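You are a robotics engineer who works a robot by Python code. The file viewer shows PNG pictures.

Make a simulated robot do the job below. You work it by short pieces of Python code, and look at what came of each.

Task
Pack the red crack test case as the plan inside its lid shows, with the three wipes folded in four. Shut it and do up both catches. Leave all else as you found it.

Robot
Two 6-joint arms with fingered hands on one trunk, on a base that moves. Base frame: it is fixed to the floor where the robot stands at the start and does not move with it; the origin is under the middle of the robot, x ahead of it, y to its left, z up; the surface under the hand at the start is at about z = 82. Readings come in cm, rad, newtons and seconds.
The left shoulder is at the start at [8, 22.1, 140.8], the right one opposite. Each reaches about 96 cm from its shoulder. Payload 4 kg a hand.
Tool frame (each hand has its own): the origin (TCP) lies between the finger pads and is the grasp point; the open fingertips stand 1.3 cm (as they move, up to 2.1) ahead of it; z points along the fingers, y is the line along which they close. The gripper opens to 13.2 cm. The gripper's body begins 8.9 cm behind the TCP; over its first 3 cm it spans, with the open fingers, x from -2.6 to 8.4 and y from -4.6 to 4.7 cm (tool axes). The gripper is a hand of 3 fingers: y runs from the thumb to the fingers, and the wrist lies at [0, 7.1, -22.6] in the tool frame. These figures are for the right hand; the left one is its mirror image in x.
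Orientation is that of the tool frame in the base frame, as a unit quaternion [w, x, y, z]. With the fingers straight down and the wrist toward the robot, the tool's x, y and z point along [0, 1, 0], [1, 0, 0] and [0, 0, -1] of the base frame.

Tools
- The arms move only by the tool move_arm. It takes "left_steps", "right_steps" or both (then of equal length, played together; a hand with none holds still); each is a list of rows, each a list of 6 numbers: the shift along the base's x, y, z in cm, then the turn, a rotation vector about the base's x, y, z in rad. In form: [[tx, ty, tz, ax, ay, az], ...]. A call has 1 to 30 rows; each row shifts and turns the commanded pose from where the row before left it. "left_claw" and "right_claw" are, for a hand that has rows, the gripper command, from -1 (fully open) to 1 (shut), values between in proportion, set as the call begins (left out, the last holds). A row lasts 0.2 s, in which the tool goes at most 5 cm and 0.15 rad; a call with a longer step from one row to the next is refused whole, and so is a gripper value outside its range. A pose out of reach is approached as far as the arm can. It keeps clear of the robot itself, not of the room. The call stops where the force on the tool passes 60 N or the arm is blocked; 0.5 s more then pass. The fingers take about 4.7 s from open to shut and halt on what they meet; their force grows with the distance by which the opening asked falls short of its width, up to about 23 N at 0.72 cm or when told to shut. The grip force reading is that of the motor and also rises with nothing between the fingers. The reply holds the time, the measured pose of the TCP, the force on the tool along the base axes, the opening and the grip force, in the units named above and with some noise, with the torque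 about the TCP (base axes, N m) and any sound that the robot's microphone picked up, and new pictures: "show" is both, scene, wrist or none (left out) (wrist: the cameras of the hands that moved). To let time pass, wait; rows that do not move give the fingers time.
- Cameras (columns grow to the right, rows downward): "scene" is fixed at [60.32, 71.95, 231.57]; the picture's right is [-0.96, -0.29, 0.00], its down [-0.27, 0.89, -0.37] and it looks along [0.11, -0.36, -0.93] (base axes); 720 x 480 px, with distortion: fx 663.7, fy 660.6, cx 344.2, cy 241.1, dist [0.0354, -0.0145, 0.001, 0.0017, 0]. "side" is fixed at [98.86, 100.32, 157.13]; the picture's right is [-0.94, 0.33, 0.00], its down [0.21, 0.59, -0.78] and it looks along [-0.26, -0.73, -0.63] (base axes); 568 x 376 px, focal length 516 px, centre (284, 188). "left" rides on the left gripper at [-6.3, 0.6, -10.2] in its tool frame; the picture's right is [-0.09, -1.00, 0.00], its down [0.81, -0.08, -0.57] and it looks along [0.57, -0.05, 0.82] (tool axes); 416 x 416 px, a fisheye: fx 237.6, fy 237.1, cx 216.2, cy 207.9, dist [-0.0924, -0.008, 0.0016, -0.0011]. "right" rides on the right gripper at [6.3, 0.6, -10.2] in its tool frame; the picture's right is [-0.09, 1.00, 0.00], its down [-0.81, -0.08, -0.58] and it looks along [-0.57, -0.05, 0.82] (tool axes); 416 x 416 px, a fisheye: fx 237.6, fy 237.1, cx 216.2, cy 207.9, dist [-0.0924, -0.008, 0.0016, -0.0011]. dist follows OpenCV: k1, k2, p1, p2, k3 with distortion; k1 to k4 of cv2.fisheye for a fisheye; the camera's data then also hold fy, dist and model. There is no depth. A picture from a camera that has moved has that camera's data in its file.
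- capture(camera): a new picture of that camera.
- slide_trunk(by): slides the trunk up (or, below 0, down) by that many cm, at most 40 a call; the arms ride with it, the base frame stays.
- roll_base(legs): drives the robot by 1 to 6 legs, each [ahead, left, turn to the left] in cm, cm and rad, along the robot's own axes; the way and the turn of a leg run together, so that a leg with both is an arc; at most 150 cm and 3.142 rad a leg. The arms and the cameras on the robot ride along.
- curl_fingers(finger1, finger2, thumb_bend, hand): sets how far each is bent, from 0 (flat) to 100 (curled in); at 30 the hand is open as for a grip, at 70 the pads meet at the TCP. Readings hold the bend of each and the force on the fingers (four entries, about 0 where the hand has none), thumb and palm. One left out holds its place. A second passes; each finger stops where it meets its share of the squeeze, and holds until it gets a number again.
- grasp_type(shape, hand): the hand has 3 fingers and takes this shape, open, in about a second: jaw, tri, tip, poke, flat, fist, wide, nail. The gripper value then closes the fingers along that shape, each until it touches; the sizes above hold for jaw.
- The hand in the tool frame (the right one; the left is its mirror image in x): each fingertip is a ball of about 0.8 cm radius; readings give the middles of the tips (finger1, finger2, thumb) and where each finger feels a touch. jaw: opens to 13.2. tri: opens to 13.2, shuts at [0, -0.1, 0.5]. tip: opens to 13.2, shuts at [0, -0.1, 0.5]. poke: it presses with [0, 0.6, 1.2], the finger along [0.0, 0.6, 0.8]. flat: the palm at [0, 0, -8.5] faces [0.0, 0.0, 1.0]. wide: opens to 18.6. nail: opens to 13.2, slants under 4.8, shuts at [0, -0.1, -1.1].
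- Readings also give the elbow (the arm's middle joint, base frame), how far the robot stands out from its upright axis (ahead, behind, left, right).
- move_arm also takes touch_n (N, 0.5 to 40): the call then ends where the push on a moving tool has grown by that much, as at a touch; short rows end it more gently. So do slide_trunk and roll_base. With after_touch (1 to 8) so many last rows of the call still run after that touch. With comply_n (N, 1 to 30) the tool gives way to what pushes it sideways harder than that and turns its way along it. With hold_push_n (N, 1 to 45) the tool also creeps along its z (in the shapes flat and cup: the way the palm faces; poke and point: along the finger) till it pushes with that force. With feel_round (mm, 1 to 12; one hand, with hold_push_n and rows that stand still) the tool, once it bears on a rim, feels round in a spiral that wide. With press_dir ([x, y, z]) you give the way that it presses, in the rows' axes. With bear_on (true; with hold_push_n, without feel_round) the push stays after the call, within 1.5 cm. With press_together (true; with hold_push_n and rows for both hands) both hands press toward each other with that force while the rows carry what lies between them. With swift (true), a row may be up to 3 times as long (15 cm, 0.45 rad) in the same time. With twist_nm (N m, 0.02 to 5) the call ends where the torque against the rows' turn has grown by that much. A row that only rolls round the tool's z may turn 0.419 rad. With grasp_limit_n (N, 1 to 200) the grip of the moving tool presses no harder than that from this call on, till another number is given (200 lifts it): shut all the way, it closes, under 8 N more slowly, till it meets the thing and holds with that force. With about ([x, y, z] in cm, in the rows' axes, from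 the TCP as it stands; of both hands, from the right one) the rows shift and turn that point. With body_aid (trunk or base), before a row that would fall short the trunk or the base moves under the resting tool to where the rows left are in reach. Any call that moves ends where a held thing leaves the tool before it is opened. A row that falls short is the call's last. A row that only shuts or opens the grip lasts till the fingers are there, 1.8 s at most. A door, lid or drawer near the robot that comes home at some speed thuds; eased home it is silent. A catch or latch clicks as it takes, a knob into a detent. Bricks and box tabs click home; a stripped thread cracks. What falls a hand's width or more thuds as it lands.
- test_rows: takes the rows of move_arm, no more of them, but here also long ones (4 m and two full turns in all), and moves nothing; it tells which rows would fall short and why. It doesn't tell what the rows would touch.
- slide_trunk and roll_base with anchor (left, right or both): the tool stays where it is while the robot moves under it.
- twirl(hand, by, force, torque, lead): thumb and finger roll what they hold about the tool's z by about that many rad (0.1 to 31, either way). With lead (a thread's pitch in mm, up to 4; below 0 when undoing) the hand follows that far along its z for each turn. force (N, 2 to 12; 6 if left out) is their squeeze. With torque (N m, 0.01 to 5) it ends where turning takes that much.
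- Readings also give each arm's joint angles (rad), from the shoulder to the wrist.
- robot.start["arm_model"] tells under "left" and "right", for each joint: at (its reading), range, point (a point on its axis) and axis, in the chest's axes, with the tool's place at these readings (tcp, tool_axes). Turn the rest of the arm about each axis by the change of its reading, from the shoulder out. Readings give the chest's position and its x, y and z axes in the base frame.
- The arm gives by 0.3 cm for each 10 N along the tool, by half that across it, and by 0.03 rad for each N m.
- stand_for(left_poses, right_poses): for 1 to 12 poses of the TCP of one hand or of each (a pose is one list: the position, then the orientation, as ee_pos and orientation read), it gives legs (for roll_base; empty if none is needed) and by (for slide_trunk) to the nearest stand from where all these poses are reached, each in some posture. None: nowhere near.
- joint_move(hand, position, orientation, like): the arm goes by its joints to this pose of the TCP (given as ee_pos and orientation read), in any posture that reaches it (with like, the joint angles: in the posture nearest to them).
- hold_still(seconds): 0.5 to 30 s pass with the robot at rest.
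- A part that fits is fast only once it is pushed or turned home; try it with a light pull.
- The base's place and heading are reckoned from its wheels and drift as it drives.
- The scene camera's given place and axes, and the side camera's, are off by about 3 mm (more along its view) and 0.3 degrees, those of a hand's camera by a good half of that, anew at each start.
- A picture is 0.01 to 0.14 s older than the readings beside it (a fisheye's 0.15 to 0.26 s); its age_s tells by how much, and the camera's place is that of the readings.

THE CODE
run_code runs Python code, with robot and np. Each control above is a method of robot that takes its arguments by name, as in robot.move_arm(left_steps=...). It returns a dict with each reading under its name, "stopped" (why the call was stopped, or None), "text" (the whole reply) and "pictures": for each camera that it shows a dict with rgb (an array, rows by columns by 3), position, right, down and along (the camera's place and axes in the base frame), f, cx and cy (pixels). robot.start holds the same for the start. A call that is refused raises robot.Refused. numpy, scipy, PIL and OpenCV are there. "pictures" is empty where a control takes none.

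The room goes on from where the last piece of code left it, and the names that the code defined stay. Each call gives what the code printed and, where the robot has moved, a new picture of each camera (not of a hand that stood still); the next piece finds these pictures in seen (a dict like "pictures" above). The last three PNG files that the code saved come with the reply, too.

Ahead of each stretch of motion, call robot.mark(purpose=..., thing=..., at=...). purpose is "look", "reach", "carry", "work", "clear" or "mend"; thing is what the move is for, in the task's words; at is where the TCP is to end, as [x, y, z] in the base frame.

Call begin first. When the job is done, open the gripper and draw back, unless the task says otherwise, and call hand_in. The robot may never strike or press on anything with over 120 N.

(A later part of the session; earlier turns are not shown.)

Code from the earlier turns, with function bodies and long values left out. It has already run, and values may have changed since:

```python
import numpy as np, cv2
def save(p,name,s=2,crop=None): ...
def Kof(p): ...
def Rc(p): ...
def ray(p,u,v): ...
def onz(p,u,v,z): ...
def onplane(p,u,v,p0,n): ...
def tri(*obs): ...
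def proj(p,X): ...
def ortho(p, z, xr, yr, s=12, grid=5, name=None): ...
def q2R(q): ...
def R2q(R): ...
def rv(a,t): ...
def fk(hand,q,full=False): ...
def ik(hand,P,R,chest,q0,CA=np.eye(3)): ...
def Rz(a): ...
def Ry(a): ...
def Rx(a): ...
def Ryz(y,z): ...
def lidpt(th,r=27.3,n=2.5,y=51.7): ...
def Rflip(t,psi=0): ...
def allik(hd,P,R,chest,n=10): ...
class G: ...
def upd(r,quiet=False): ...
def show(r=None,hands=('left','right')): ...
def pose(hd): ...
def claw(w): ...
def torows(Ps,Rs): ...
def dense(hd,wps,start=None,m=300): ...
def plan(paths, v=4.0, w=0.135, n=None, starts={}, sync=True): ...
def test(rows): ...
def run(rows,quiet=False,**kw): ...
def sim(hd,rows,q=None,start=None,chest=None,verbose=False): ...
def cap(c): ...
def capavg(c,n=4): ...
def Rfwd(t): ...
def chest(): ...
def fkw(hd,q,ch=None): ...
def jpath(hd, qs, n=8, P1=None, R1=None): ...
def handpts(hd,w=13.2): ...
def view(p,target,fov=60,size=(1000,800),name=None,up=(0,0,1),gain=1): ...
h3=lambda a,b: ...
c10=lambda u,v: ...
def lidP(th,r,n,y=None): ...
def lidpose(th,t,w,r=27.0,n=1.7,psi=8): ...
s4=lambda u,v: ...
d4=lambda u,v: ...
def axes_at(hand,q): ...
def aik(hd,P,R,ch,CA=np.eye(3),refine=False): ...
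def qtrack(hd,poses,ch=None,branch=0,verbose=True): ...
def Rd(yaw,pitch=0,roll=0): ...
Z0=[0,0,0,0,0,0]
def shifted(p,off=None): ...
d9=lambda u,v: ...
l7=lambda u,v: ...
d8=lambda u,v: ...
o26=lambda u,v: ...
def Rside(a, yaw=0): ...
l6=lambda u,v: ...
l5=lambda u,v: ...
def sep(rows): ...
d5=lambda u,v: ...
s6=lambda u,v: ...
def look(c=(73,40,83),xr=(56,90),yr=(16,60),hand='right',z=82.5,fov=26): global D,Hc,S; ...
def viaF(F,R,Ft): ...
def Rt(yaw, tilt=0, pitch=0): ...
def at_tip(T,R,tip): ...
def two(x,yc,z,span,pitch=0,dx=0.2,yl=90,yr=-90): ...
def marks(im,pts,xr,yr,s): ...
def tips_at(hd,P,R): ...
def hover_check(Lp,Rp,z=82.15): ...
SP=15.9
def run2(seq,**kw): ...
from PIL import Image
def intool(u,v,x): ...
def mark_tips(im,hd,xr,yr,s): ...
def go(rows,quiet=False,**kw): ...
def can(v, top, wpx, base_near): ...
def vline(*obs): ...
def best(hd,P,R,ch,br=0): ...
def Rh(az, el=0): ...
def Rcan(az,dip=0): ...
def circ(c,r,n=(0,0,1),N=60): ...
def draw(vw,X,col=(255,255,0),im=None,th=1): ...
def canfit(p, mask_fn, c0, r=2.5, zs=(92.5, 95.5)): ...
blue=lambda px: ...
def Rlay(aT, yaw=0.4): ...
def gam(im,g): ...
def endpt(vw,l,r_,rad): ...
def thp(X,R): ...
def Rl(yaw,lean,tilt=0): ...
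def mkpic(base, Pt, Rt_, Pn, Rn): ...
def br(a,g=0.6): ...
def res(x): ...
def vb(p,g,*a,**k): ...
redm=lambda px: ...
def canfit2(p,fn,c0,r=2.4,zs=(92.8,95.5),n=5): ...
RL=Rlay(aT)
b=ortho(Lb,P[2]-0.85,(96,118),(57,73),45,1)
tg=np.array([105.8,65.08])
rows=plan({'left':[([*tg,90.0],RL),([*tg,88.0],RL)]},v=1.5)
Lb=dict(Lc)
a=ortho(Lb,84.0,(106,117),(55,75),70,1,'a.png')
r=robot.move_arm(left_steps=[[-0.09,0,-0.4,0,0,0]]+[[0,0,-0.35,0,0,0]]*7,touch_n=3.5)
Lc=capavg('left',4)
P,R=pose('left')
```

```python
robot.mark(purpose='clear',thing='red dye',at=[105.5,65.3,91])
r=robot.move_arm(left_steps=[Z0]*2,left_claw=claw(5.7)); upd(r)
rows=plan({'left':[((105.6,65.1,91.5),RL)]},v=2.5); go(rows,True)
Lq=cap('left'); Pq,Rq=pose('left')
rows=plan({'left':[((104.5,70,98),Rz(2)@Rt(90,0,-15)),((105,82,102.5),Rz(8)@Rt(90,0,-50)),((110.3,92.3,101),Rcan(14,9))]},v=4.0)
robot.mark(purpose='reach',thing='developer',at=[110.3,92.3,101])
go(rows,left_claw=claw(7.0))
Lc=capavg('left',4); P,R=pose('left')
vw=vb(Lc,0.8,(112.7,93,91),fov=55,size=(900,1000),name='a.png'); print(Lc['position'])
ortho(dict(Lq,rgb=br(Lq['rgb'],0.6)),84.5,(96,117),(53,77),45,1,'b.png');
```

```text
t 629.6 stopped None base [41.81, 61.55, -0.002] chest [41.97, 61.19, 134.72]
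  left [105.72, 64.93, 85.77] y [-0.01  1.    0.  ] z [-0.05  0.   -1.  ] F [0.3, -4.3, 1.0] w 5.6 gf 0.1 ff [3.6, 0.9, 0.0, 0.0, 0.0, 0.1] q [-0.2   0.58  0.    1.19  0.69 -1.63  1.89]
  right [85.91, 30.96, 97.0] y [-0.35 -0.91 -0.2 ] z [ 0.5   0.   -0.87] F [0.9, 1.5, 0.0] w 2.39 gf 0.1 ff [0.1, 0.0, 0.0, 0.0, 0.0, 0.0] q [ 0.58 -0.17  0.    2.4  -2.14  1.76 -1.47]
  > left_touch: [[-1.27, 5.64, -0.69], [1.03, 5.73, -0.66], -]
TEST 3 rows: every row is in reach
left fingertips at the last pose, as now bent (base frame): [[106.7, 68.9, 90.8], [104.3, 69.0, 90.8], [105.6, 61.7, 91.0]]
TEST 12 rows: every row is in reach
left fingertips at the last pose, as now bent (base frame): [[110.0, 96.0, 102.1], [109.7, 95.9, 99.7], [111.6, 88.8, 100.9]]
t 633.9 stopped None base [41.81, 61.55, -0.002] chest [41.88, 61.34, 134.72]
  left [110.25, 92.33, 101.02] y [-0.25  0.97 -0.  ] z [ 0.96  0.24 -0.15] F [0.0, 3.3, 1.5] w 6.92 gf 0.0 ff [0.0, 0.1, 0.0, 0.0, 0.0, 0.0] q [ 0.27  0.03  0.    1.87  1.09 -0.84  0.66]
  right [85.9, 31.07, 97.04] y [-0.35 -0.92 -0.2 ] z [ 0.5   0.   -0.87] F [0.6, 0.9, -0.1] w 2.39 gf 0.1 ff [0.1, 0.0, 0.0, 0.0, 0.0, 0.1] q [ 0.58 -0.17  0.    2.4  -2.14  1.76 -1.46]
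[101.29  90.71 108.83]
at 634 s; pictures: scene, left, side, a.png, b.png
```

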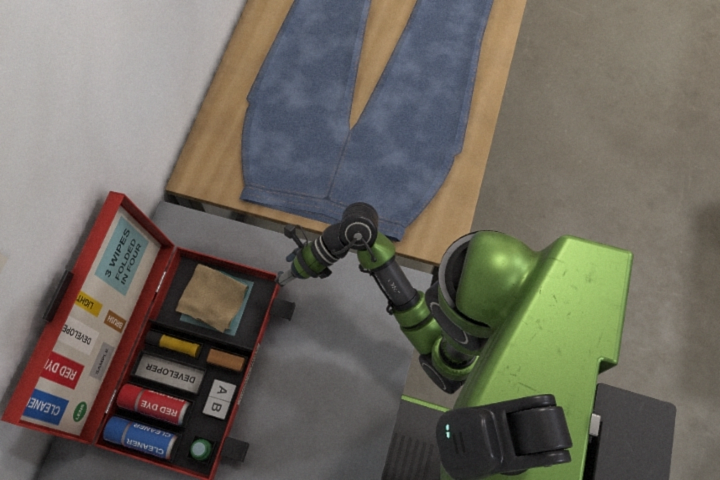

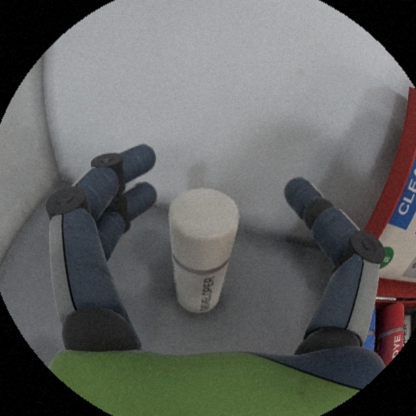

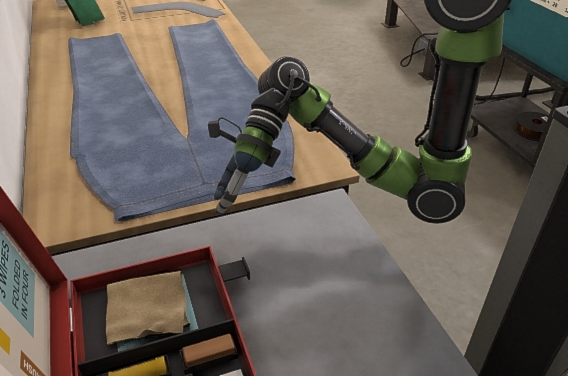

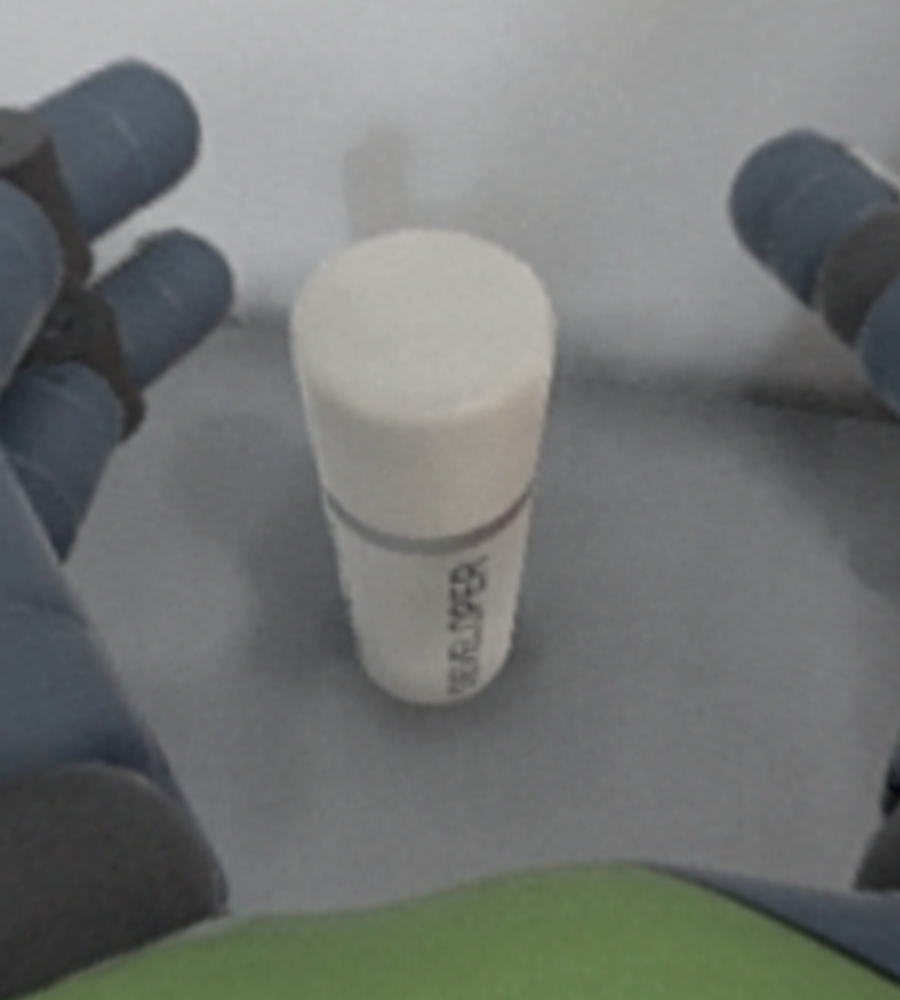

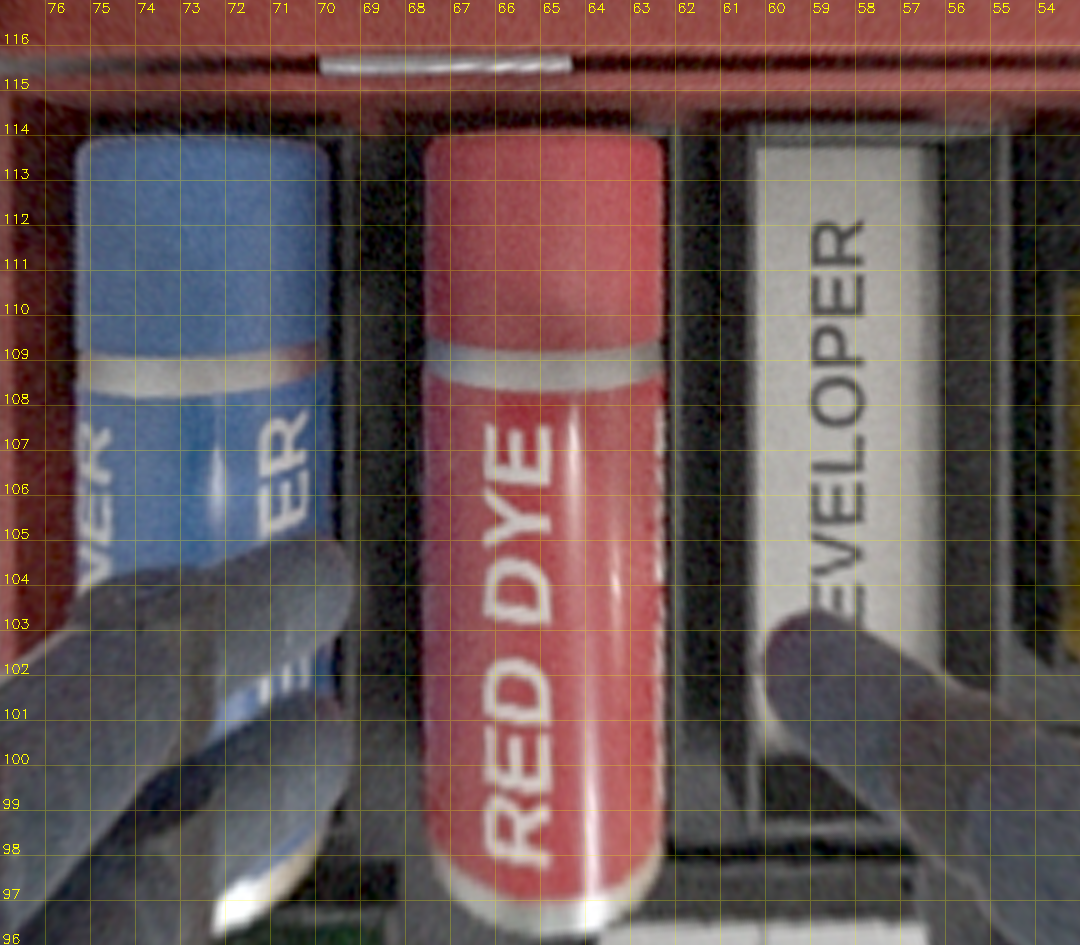

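```python
o=np.array(Lc['position'])
for z in (96.8,97.1):
    a=onz(vw,421,228,z); b=onz(vw,425,424,z); print(z,((a+b)/2).round(2),np.linalg.norm(a-b).round(2))
b=onz(vw,436,706,82.0); d=(b-o)[:2]; d/=np.linalg.norm(d); print((b[:2]+2.45*d).round(2))
f=canfit2(Lc,lambda px:px[:,0]*1.0,(112,93.3),zs=(92.8,95)); print(f)
f2=canfit2(Lc,lambda px:px[:,0]*1.0,(112,93.3),zs=(84,90)); print(f2)
```

```text
96.8 [113.    93.59  96.8 ] 5.2
97.1 [112.71  93.52  97.1 ] 5.07
[113.01  93.64]
[[ 92.8  112.59  93.68]
 [ 93.35 112.45  93.53]
 [ 93.9  112.29  93.46]
 [ 94.45 112.26  93.44]
 [ 95.   112.13  93.41]]
[[ 84.   112.49  93.51]
 [ 85.5  112.43  93.46]
 [ 87.   112.31  93.44]
 [ 88.5  118.42  96.63]
 [ 90.   112.22  93.43]]
at 634 s; pictures: none, as the robot has not moved
```

```python
Rg=Rcan(14,2.5); C=np.array([112.35,93.45,89.25]); Pg=C-Rg@[0,-0.17,0.5]; Pg[2]=89.25; print(Pg)
rows=plan({'left':[(Pg+[-0.6,-0.2,7.5],Rcan(14,6)),(Pg+[0,0,3],Rcan(14,3.5)),(Pg,Rg)]},v=2.5)
robot.mark(purpose='reach',thing='developer',at=list(Pg.round(1)))
go(rows)
Lc=capavg('left',6); P,R=pose('left')
for fn in (lambda px:px[:,0]-px[:,2]*0.9,lambda px:px[:,0]*1.0):
  for zs in ((92.8,95.5),(84,87)):
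    f=canfit2(Lc,fn,C,zs=zs); print(f[:,1:].T)
    c=np.r_[np.median(f[:,1:],0),P[2]]; print('tool',(R.T@(c-P)).round(2))
vw=vb(Lc,0.8,(112.35,93.45,90),fov=80,size=(900,1000)); im=vw['rgb'].copy()
cc=(P+R@[0,-0.17,0.82])[:2]
for z,rr in ((82.25,2.48),(92.2,2.48),(97.0,2.48)): draw(vw,circ((*cc,z),rr),(255,0,0),im)
Image.fromarray(im).save('a.png')
```

```text
[111.82  93.49  89.25]
TEST 6 rows: every row is in reach
left fingertips at the last pose, as now bent (base frame): [[111.3, 97.7, 90.4], [111.2, 97.7, 88.0], [113.3, 89.3, 89.2]]
t 636.1 stopped None base [41.81, 61.55, -0.002] chest [41.9, 61.35, 134.72]
  left [111.85, 93.5, 89.21] y [-0.24  0.97  0.01] z [ 0.97  0.24 -0.04] F [0.3, 3.4, 1.6] w 6.92 gf 0.1 ff [0.0, 0.1, 0.0, 0.1, 0.1, 0.0] q [ 0.29  0.07  0.    1.4   1.63 -0.74 -0.09]
  right [85.92, 31.08, 97.03] y [-0.35 -0.92 -0.2 ] z [ 0.5   0.   -0.87] F [1.0, 1.2, -0.4] w 2.39 gf 0.1 ff [0.1, 0.0, 0.0, 0.0, 0.0, 0.0] q [ 0.58 -0.17  0.    2.4  -2.14  1.76 -1.46]
[[111.94 112.23 112.14 112.15 112.22]
 [ 93.8   93.39  93.37  93.38  93.36]]
tool [-0.01 -0.19  0.26]
[[112.14 118.06 117.74 112.64 115.27]
 [ 93.39  95.64  95.55  93.36  94.44]]
tool [-0.15  0.09  3.54]
[[115.33 111.18 114.47 112.1  111.46]
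 [ 93.71  93.44  93.21  93.38  93.42]]
tool [-0.01 -0.14  0.22]
[[112.08 116.12 117.96 114.92 118.27]
 [ 93.4   94.88  95.61  94.33  95.67]]
tool [-0.19  0.31  4.47]
at 636 s; pictures: scene, left, side, a.png
```

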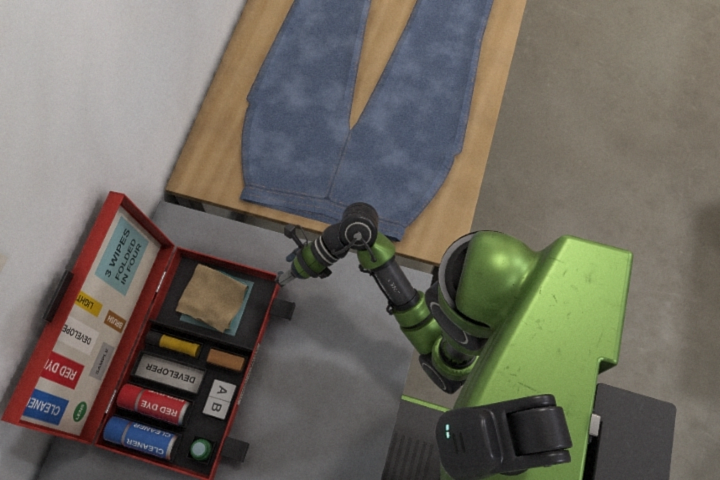

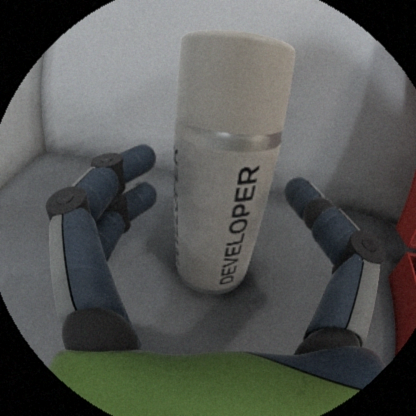

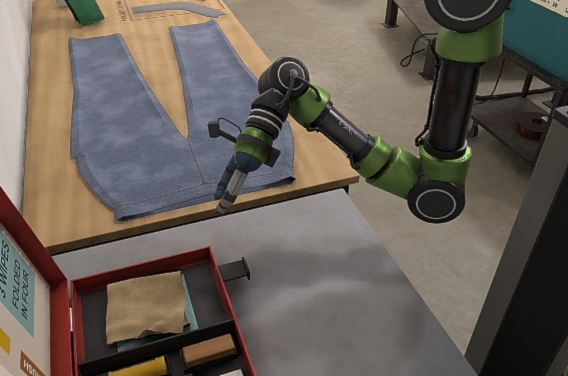

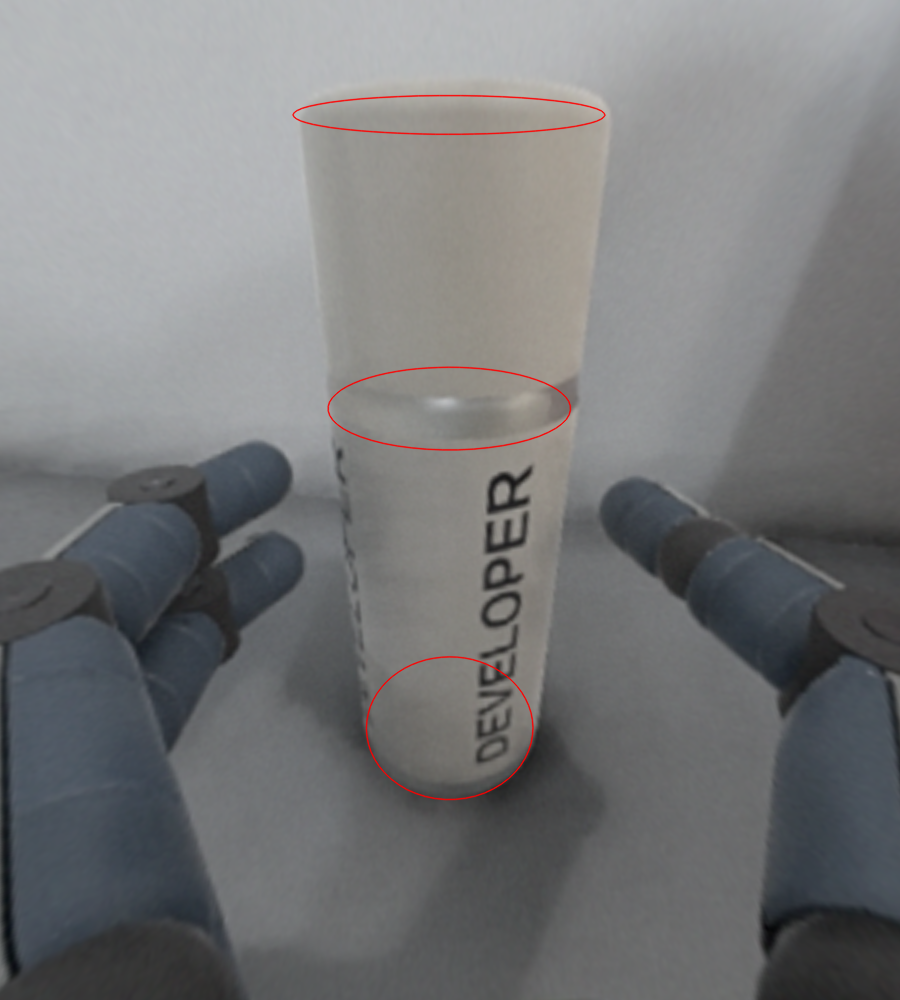

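```python
dv=R@[0,-0.05,-0.1]; dv[2]=0
r=robot.move_arm(left_steps=[list(dv)+[0,0,0],Z0,Z0,Z0],left_claw=claw(3.6),grasp_limit_n=9); upd(r,True)
if G.last['left_gripper_force']<7:
    r=robot.move_arm(left_steps=[Z0]*3); upd(r,True)
show(hands=('left',)); print(G.last['left_fingertips'],G.last.get('left_touch'))
Lc=capavg('left',4); P,R=pose('left'); aT=R.T@[0,0,1.]; print(aT.round(3),P)
```

```text
t 637.2 stopped None base [41.81, 61.56, -0.002] chest [41.91, 61.36, 134.72]
  left [111.8, 93.37, 89.24] y [-0.24  0.97  0.01] z [ 0.97  0.24 -0.04] F [1.2, 4.3, 1.8] w 4.62 gf 9.1 ff [3.8, 3.6, 0.0, 0.0, 7.2, 0.0] q [ 0.29  0.07  0.    1.4   1.63 -0.74 -0.09]
  > left_touch: [[-1.16, 2.51, 0.53], [1.09, 2.5, 0.51], [-0.08, -2.38, 0.38]]
[[-1.17, 3.12, 0.59], [1.21, 3.07, 0.49], [0.01, -3.09, 0.46]] [[-1.16, 2.51, 0.53], [1.09, 2.5, 0.51], [-0.08, -2.38, 0.38]]
[-1.    0.01 -0.04] [111.8   93.37  89.24]
at 637 s; pictures: scene, left, side
```

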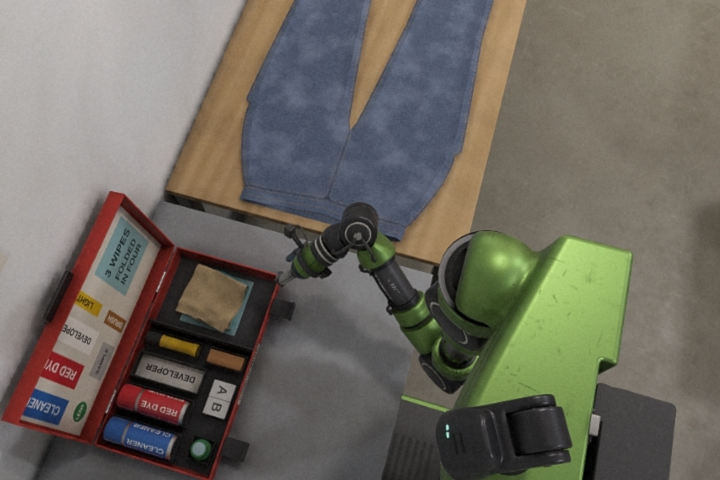

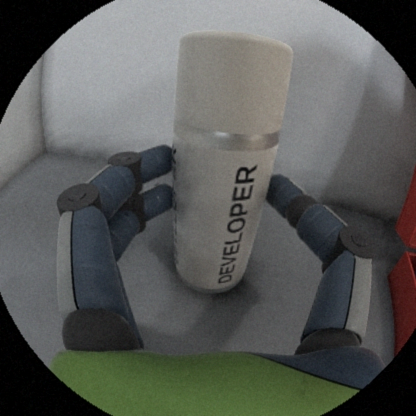

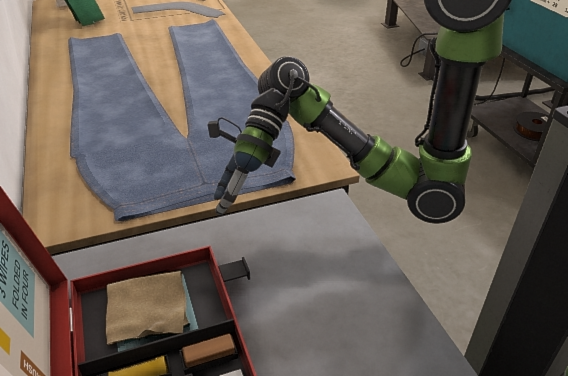

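```python
RL=Rlay(aT)
rows=plan({'left':[(P+[-0.6,-0.3,3.8],Rcan(13.5,4)),((107.5,88,99),Rcan(10,24)),((104.5,78,100),Rz(5)@Rt(90,0,-38)),((104.8,66,96),Rz(1)@Rt(90,0,-10)),((105.6,58.6,92),RL),((105.75,57.72,88.1),RL)]},v=3.4)
robot.mark(purpose='carry',thing='developer',at=[105.75,57.7,85.9])
go(rows)
Lc=capavg('left',5); P,R=pose('left')
Lb=dict(Lc); Lb['rgb']=br(Lc['rgb'],0.6)
a=ortho(Lb,84.0,(98,117),(48,69),55,1,'a.png'); print(Lc['position'])
```

```text
TEST 22 rows: every row is in reach
left fingertips at the last pose, as now bent (base frame): [[106.8, 60.8, 87.5], [104.4, 60.8, 87.6], [105.7, 54.6, 87.7]]
t 642.9 stopped None base [41.81, 61.55, -0.002] chest [42.02, 61.25, 134.72]
  left [105.7, 57.66, 88.11] y [-0.01  1.    0.  ] z [-0.04 -0.   -1.  ] F [0.2, 0.1, -2.3] w 4.49 gf 8.7 ff [4.3, 3.8, 0.0, 0.1, 8.2, 0.1] q [-0.32  0.64  0.    1.15  0.67 -1.57  1.99]
  right [85.93, 31.0, 97.01] y [-0.35 -0.91 -0.2 ] z [ 0.5   0.   -0.87] F [0.8, 1.5, -0.4] w 2.39 gf 0.0 ff [0.0, 0.1, 0.1, 0.1, 0.1, 0.0] q [ 0.58 -0.17  0.    2.4  -2.14  1.76 -1.47]
  > left_touch: [[-1.19, 2.52, 0.57], [1.05, 2.43, 0.59], [-0.02, -2.4, 0.36]]
[112.48  58.32  98.08]
at 643 s; pictures: scene, left, side, a.png
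```

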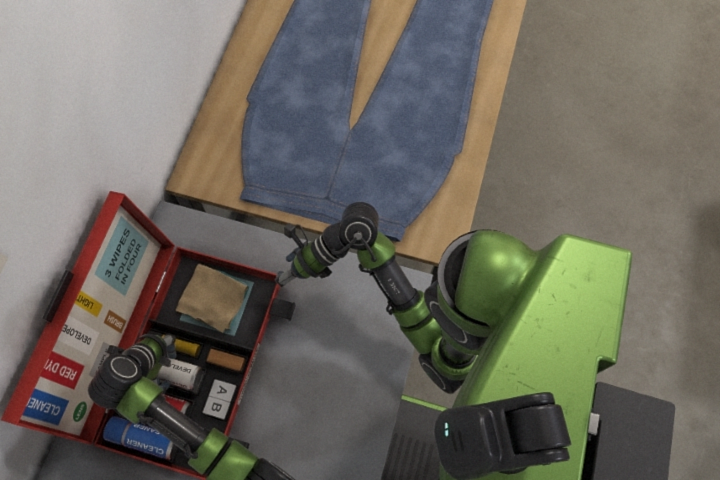

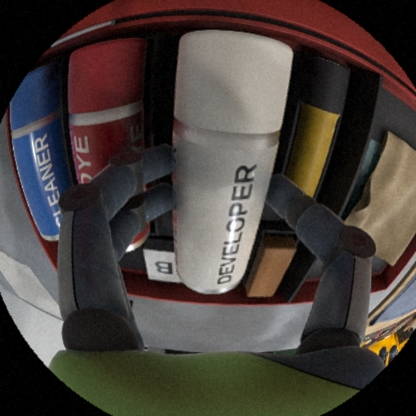

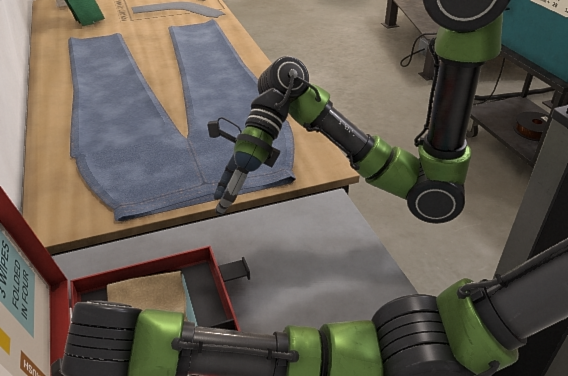

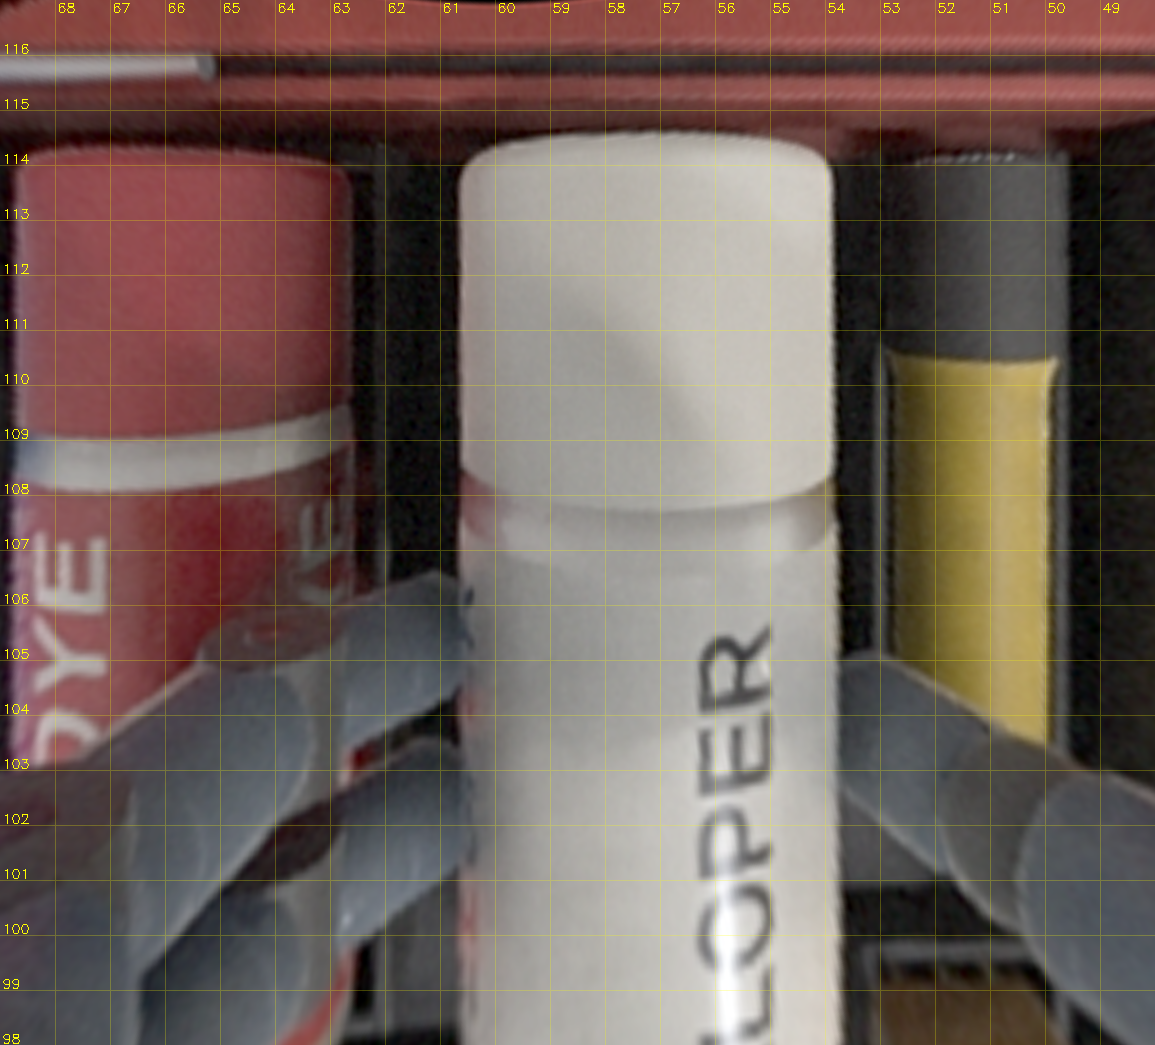

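```python
r=robot.move_arm(left_steps=[[0.15,0,-0.45,0,0,0]]+[[0,0,-0.35,0,0,0]]*5,touch_n=3.5); upd(r)
Lc=capavg('left',2); print(G.last['left_moment'])
```

```text
t 644.6 stopped None base [41.81, 61.55, -0.002] chest [42.02, 61.25, 134.72]
  left [105.84, 57.73, 85.92] y [-0.01  1.    0.  ] z [-0.04 -0.   -1.  ] F [-0.1, 0.1, -1.9] w 4.49 gf 9.4 ff [4.4, 3.9, 0.0, 0.0, 8.2, 0.1] q [-0.31  0.64  0.    1.09  0.67 -1.52  1.95]
  right [85.93, 31.01, 97.01] y [-0.35 -0.91 -0.2 ] z [ 0.5   0.   -0.87] F [0.7, 1.4, -0.2] w 2.39 gf 0.0 ff [0.0, 0.1, 0.0, 0.0, 0.0, 0.1] q [ 0.58 -0.17  0.    2.4  -2.14  1.76 -1.47]
  > left_touch: [[-1.17, 2.5, 0.59], [1.1, 2.49, 0.6], [-0.03, -2.4, 0.45]]
[-0.02, 0.0, 0.0]
at 645 s; pictures: scene, left, side
```

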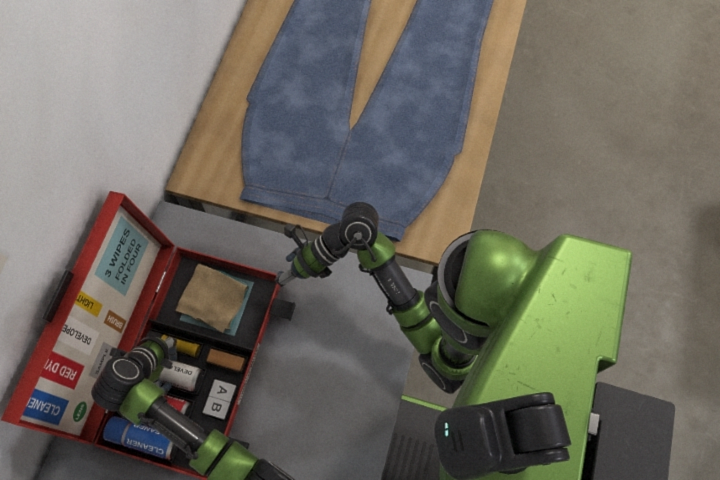

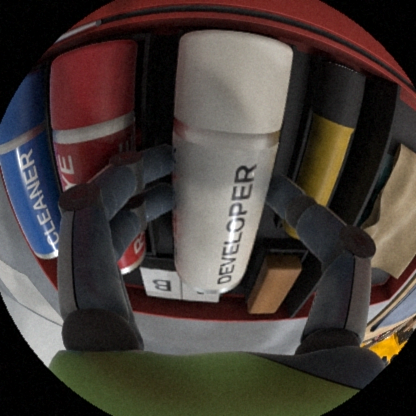

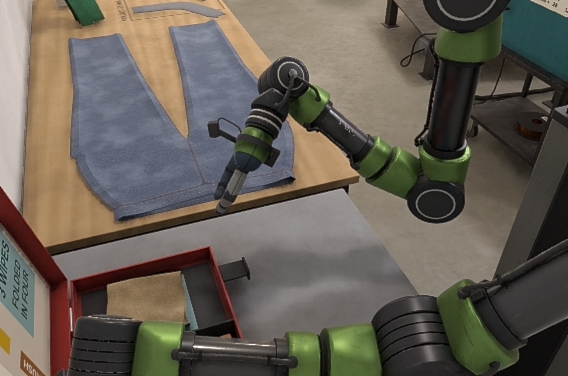

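```python
robot.mark(purpose='clear',thing='developer',at=[99,61,97])
r=robot.move_arm(left_steps=[[0,-0.1,0,0,0,0],[0,-0.05,0.05,0,0,0]],left_claw=claw(5.5)); upd(r)
rows=plan({'left':[((105.6,57.6,90.5),RL),((103,58.5,95.5),Rt(90,0,-4)),((99,60.5,97),Rt(90,0,-10))]},v=3.0); go(rows)
Lc=capavg('left',6); P,R=pose('left')
Lb=dict(Lc); Lb['rgb']=br(Lc['rgb'],0.6)
a=ortho(Lb,84.5,(88,117),(46,78),36,1,'a.png'); print(Lc['position'])
Rr=capavg('right',6); vb(Rr,0.55,(103,60,84.5),fov=50,size=(1300,900),name='b.png');
```

```text
t 645.5 stopped None base [41.81, 61.56, -0.002] chest [42.0, 61.25, 134.72]
  left [105.85, 57.57, 85.98] y [-0.01  1.    0.  ] z [-0.04 -0.   -1.  ] F [-0.2, -0.4, 0.1] w 5.35 gf 0.1 ff [0.1, 0.0, 0.0, 0.1, 0.0, 0.1] q [-0.32  0.64  0.    1.09  0.67 -1.52  1.95]
  right [85.92, 31.01, 97.01] y [-0.35 -0.91 -0.2 ] z [ 0.5   0.   -0.87] F [0.7, 1.3, -0.3] w 2.39 gf 0.1 ff [0.0, 0.0, 0.0, 0.0, 0.0, 0.0] q [ 0.58 -0.17  0.    2.4  -2.14  1.76 -1.47]
TEST 7 rows: every row is in reach
left fingertips at the last pose, as now bent (base frame): [[100.3, 64.1, 96.6], [97.9, 64.1, 96.2], [99.0, 57.0, 96.6]]
t 647.6 stopped None base [41.81, 61.56, -0.002] chest [41.96, 61.26, 134.72]
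  left [98.96, 60.47, 97.01] y [-0.  1.  0.] z [ 0.18  0.   -0.98] F [0.5, 0.0, 0.0] w 5.47 gf 0.1 ff [0.0, 0.1, 0.1, 0.1, 0.1, 0.0] q [-0.34  0.4   0.    1.82  0.61 -1.76  2.1 ]
  right [85.94, 31.01, 97.0] y [-0.35 -0.91 -0.2 ] z [ 0.5   0.   -0.87] F [0.8, 1.4, 0.1] w 2.39 gf 0.0 ff [0.0, 0.0, 0.1, 0.0, 0.1, 0.0] q [ 0.58 -0.17  0.    2.4  -2.14  1.76 -1.46]
[103.41  61.09 108.18]
at 648 s; pictures: scene, left, side, a.png, b.png
```

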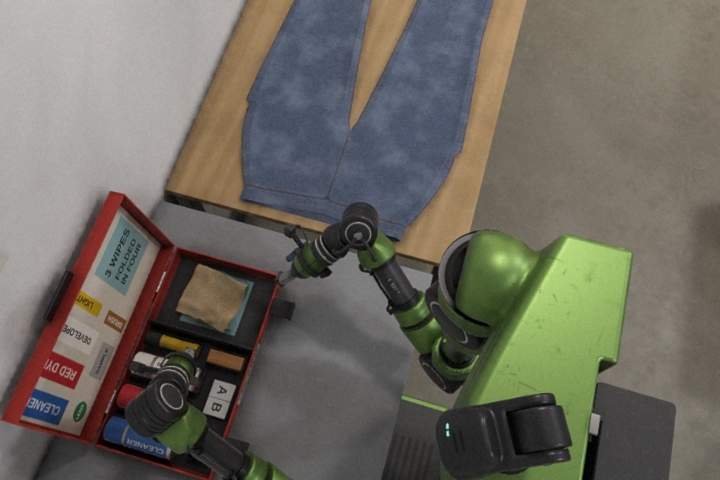

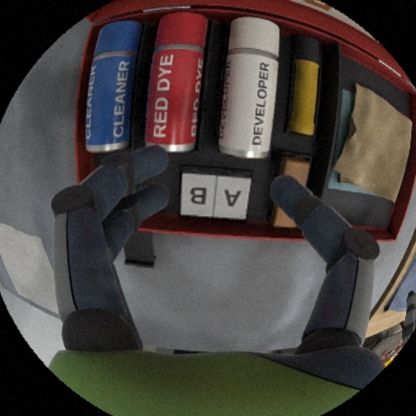

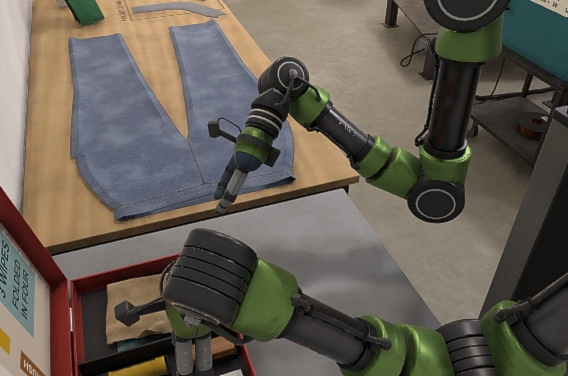

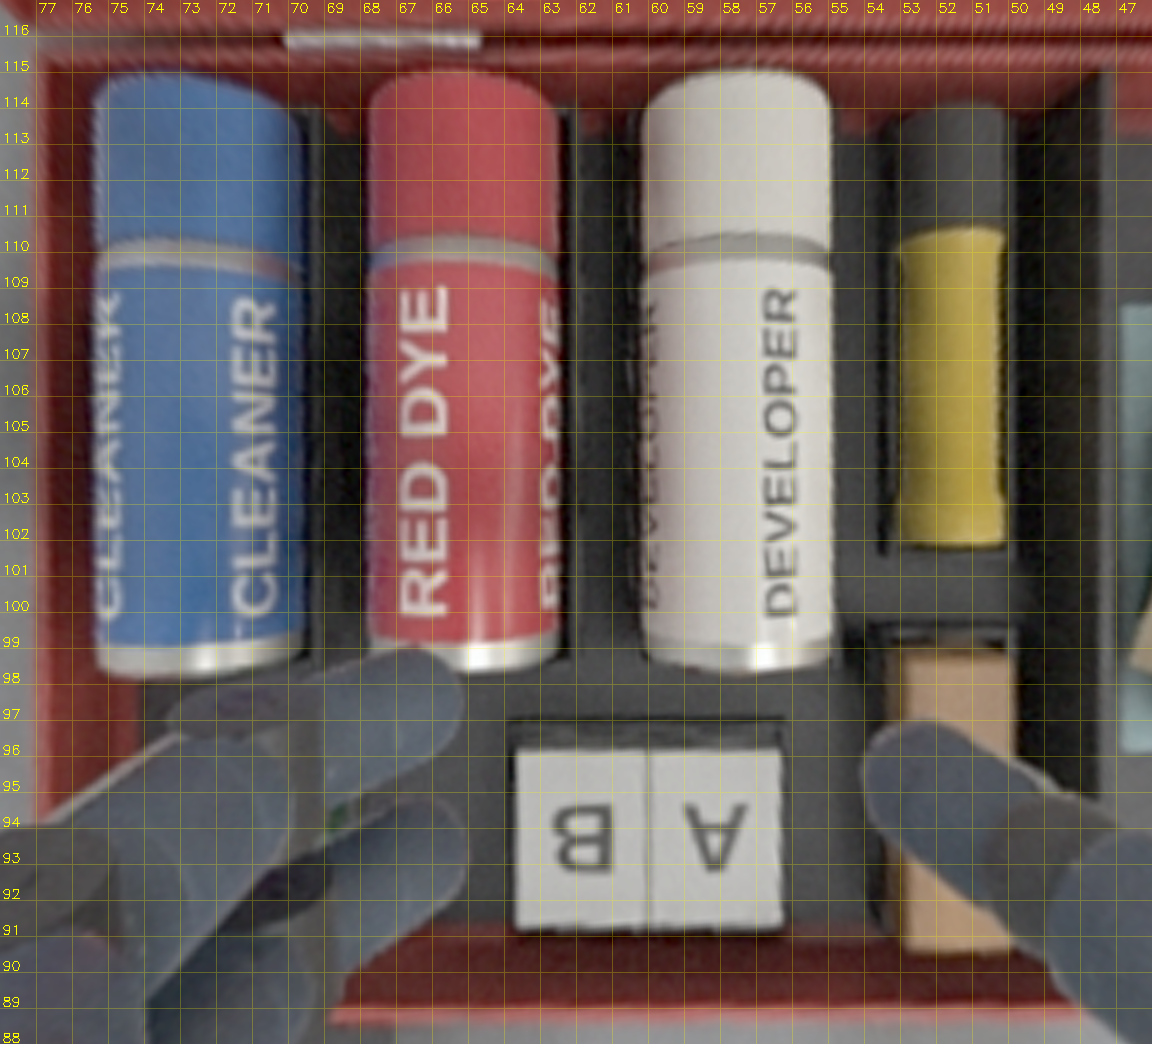

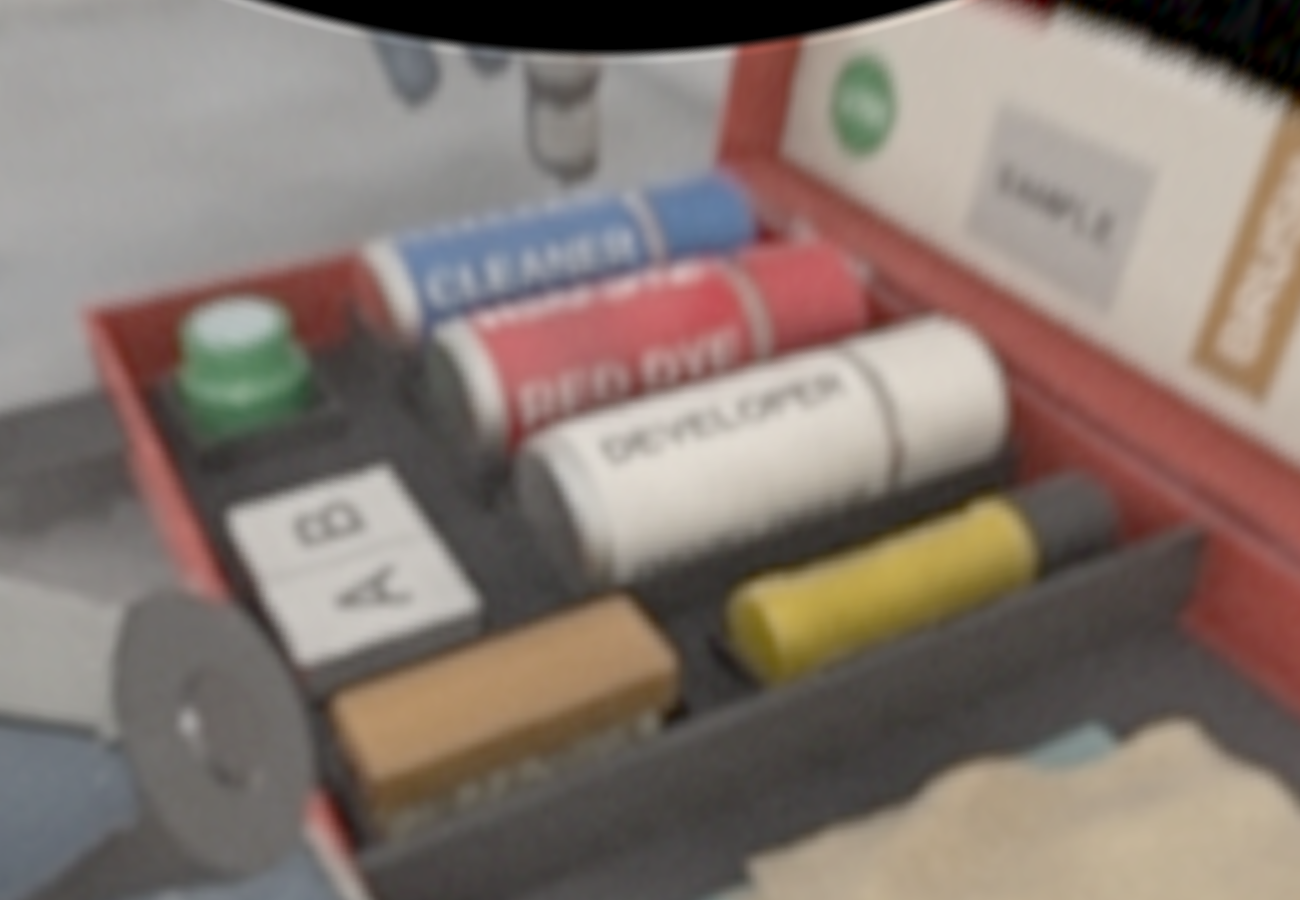

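```python
for by in (76,80,84,88):
    ch=[32.5,by-0.2,142.7]
    print('base y',by)
    for x,z,pt in ((81,83.9,0),(80,93,-4),(79.8,101,-9),(80.5,107,-14)):
        (Pl,Rl_),(Pr,Rr_)=two(x,102.8,z,18.1 if z<90 else 15.9,pt)
        print('  ',z,'L',best('left',np.array(Pl),Rl_,ch,0),'| R',best('right',np.array(Pr),Rr_,ch,1))
ch=[32.5,57.7,142.7]; print('recipe')
for x,z,pt in ((81,83.9,0),(80,93,-4),(79.8,101,-9),(80.5,107,-14)):
    (Pl,Rl_),(Pr,Rr_)=two(x,63.5,z,15.9,pt)
    print('  ',z,'L',best('left',np.array(Pl),Rl_,ch,0),'| R',best('right',np.array(Pr),Rr_,ch,1))
ortho(dict(Lc,rgb=br(Lc['rgb'],0.8)),82.1,(50,92),(80,122),20,5,'a.png'); print(SP)
```

```text
base y 76
   83.9 L  0.06(j5) j0 0.47 j1 0.22 j3 1.44 j5 -1.94 | R  0.30(j4) j0 -0.68 j1 0.40 j3 1.18 j5 1.17
   93 L -0.10(j5) j0 0.48 j1 0.17 j3 1.77 j5 -2.11 | R  0.20(j4) j0 -0.73 j1 0.38 j3 1.48 j5 1.34
   101 L -0.21(j5) j0 0.50 j1 0.20 j3 1.97 j5 -2.21 | R  0.12(j4) j0 -0.76 j1 0.40 j3 1.69 j5 1.48
   107 L -0.25(j5) j0 0.52 j1 0.26 j3 2.08 j5 -2.26 | R  0.06(j4) j0 -0.77 j1 0.44 j3 1.79 j5 1.58
base y 80
   83.9 L  0.10(j5) j0 0.39 j1 0.17 j3 1.51 j5 -1.91 | R  0.31(j4) j0 -0.62 j1 0.33 j3 1.29 j5 1.23
   93 L -0.05(j5) j0 0.39 j1 0.13 j3 1.82 j5 -2.06 | R  0.22(j4) j0 -0.67 j1 0.31 j3 1.58 j5 1.40
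   101 L -0.16(j5) j0 0.41 j1 0.16 j3 2.03 j5 -2.17 | R  0.15(j4) j0 -0.70 j1 0.33 j3 1.79 j5 1.54
   107 L -0.21(j5) j0 0.43 j1 0.22 j3 2.14 j5 -2.21 | R  0.10(j4) j0 -0.71 j1 0.38 j3 1.89 j5 1.63
base y 84
   83.9 L  0.15(j5) j0 0.31 j1 0.13 j3 1.55 j5 -1.86 | R  0.33(j4) j0 -0.55 j1 0.26 j3 1.38 j5 1.29
   93 L -0.00(j5) j0 0.30 j1 0.10 j3 1.87 j5 -2.01 | R  0.25(j4) j0 -0.60 j1 0.25 j3 1.67 j5 1.45
   101 L -0.11(j5) j0 0.32 j1 0.13 j3 2.07 j5 -2.12 | R  0.19(j4) j0 -0.63 j1 0.27 j3 1.87 j5 1.59
   107 L -0.16(j5) j0 0.33 j1 0.19 j3 2.19 j5 -2.17 | R  0.14(j4) j0 -0.64 j1 0.33 j3 1.98 j5 1.68
base y 88
   83.9 L  0.20(j5) j0 0.22 j1 0.10 j3 1.59 j5 -1.81 | R  0.35(j4) j0 -0.48 j1 0.21 j3 1.46 j5 1.35
   93 L  0.06(j5) j0 0.20 j1 0.07 j3 1.90 j5 -1.95 | R  0.28(j4) j0 -0.52 j1 0.19 j3 1.75 j5 1.50
   101 L -0.05(j5) j0 0.22 j1 0.10 j3 2.11 j5 -2.06 | R  0.23(j4) j0 -0.55 j1 0.22 j3 1.95 j5 1.64
   107 L -0.11(j5) j0 0.22 j1 0.17 j3 2.22 j5 -2.12 | R  0.19(j4) j0 -0.57 j1 0.28 j3 2.06 j5 1.73
recipe
   83.9 L  0.35(j5) j0 -0.03 j1 0.08 j3 1.62 j5 -1.65 | R  0.38(j4) j0 -0.31 j1 0.12 j3 1.57 j5 1.47
   93 L  0.20(j5) j0 -0.03 j1 0.05 j3 1.92 j5 -1.81 | R  0.36(j4) j0 -0.33 j1 0.09 j3 1.87 j5 1.63
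   101 L  0.09(j5) j0 -0.03 j1 0.08 j3 2.13 j5 -1.92 | R  0.25(j5) j0 -0.34 j1 0.13 j3 2.08 j5 1.76
   107 L  0.02(j5) j0 -0.03 j1 0.15 j3 2.25 j5 -1.99 | R  0.17(j5) j0 -0.36 j1 0.19 j3 2.19 j5 1.84
15.9
at 648 s; pictures: a.png
```

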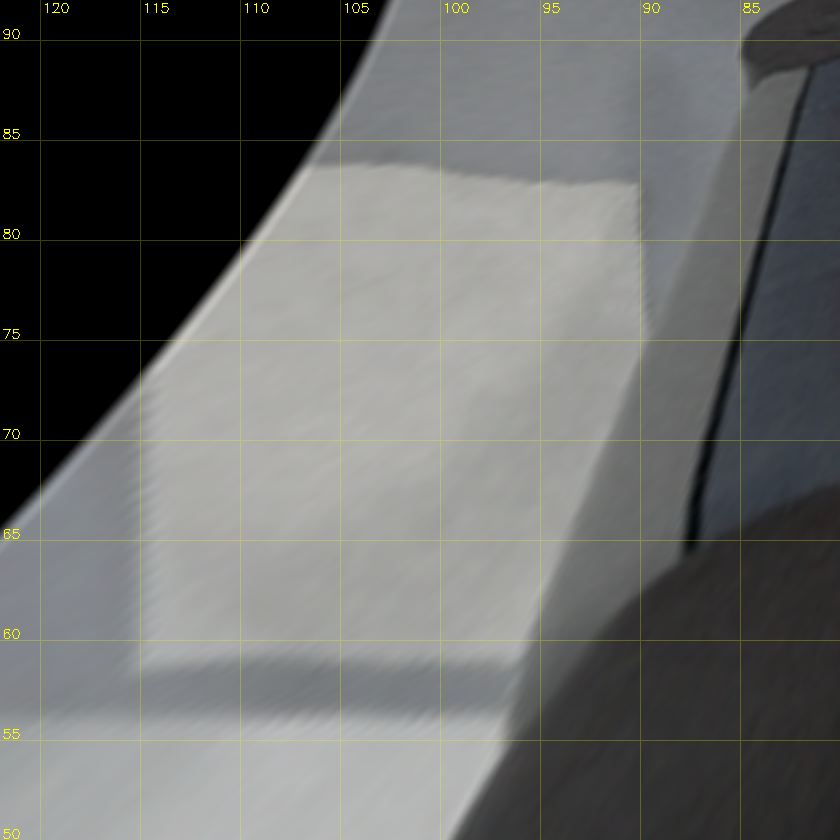

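```python
robot.mark(purpose='reach',thing='white wipe',at=[80.6,102.5,92])
r=robot.slide_trunk(by=8.0); upd(r,True)
r=robot.grasp_type(shape='tip',hand='left'); upd(r,True)
Lp,Rp_=two(90.0,76.05,93.5,18.1,-6)
rows=plan({'left':[((95,73,101),Rt(90,0,-10)),Lp],'right':[((87,49,101.5),Rt(-102,0,-18)),Rp_]},v=3.2)
test(rows);
```

```text
TEST 14 rows: every row is in reach
left fingertips at the last pose, as now bent (base frame): [[91.4, 92.3, 93.0], [89.0, 92.4, 92.8], [90.2, 77.8, 93.0]]
right fingertips at the last pose, as now bent (base frame): [[91.0, 65.0, 93.1], [88.6, 65.0, 92.9], [89.8, 69.1, 93.1]]
at 650 s; pictures: scene, right, left, side
```

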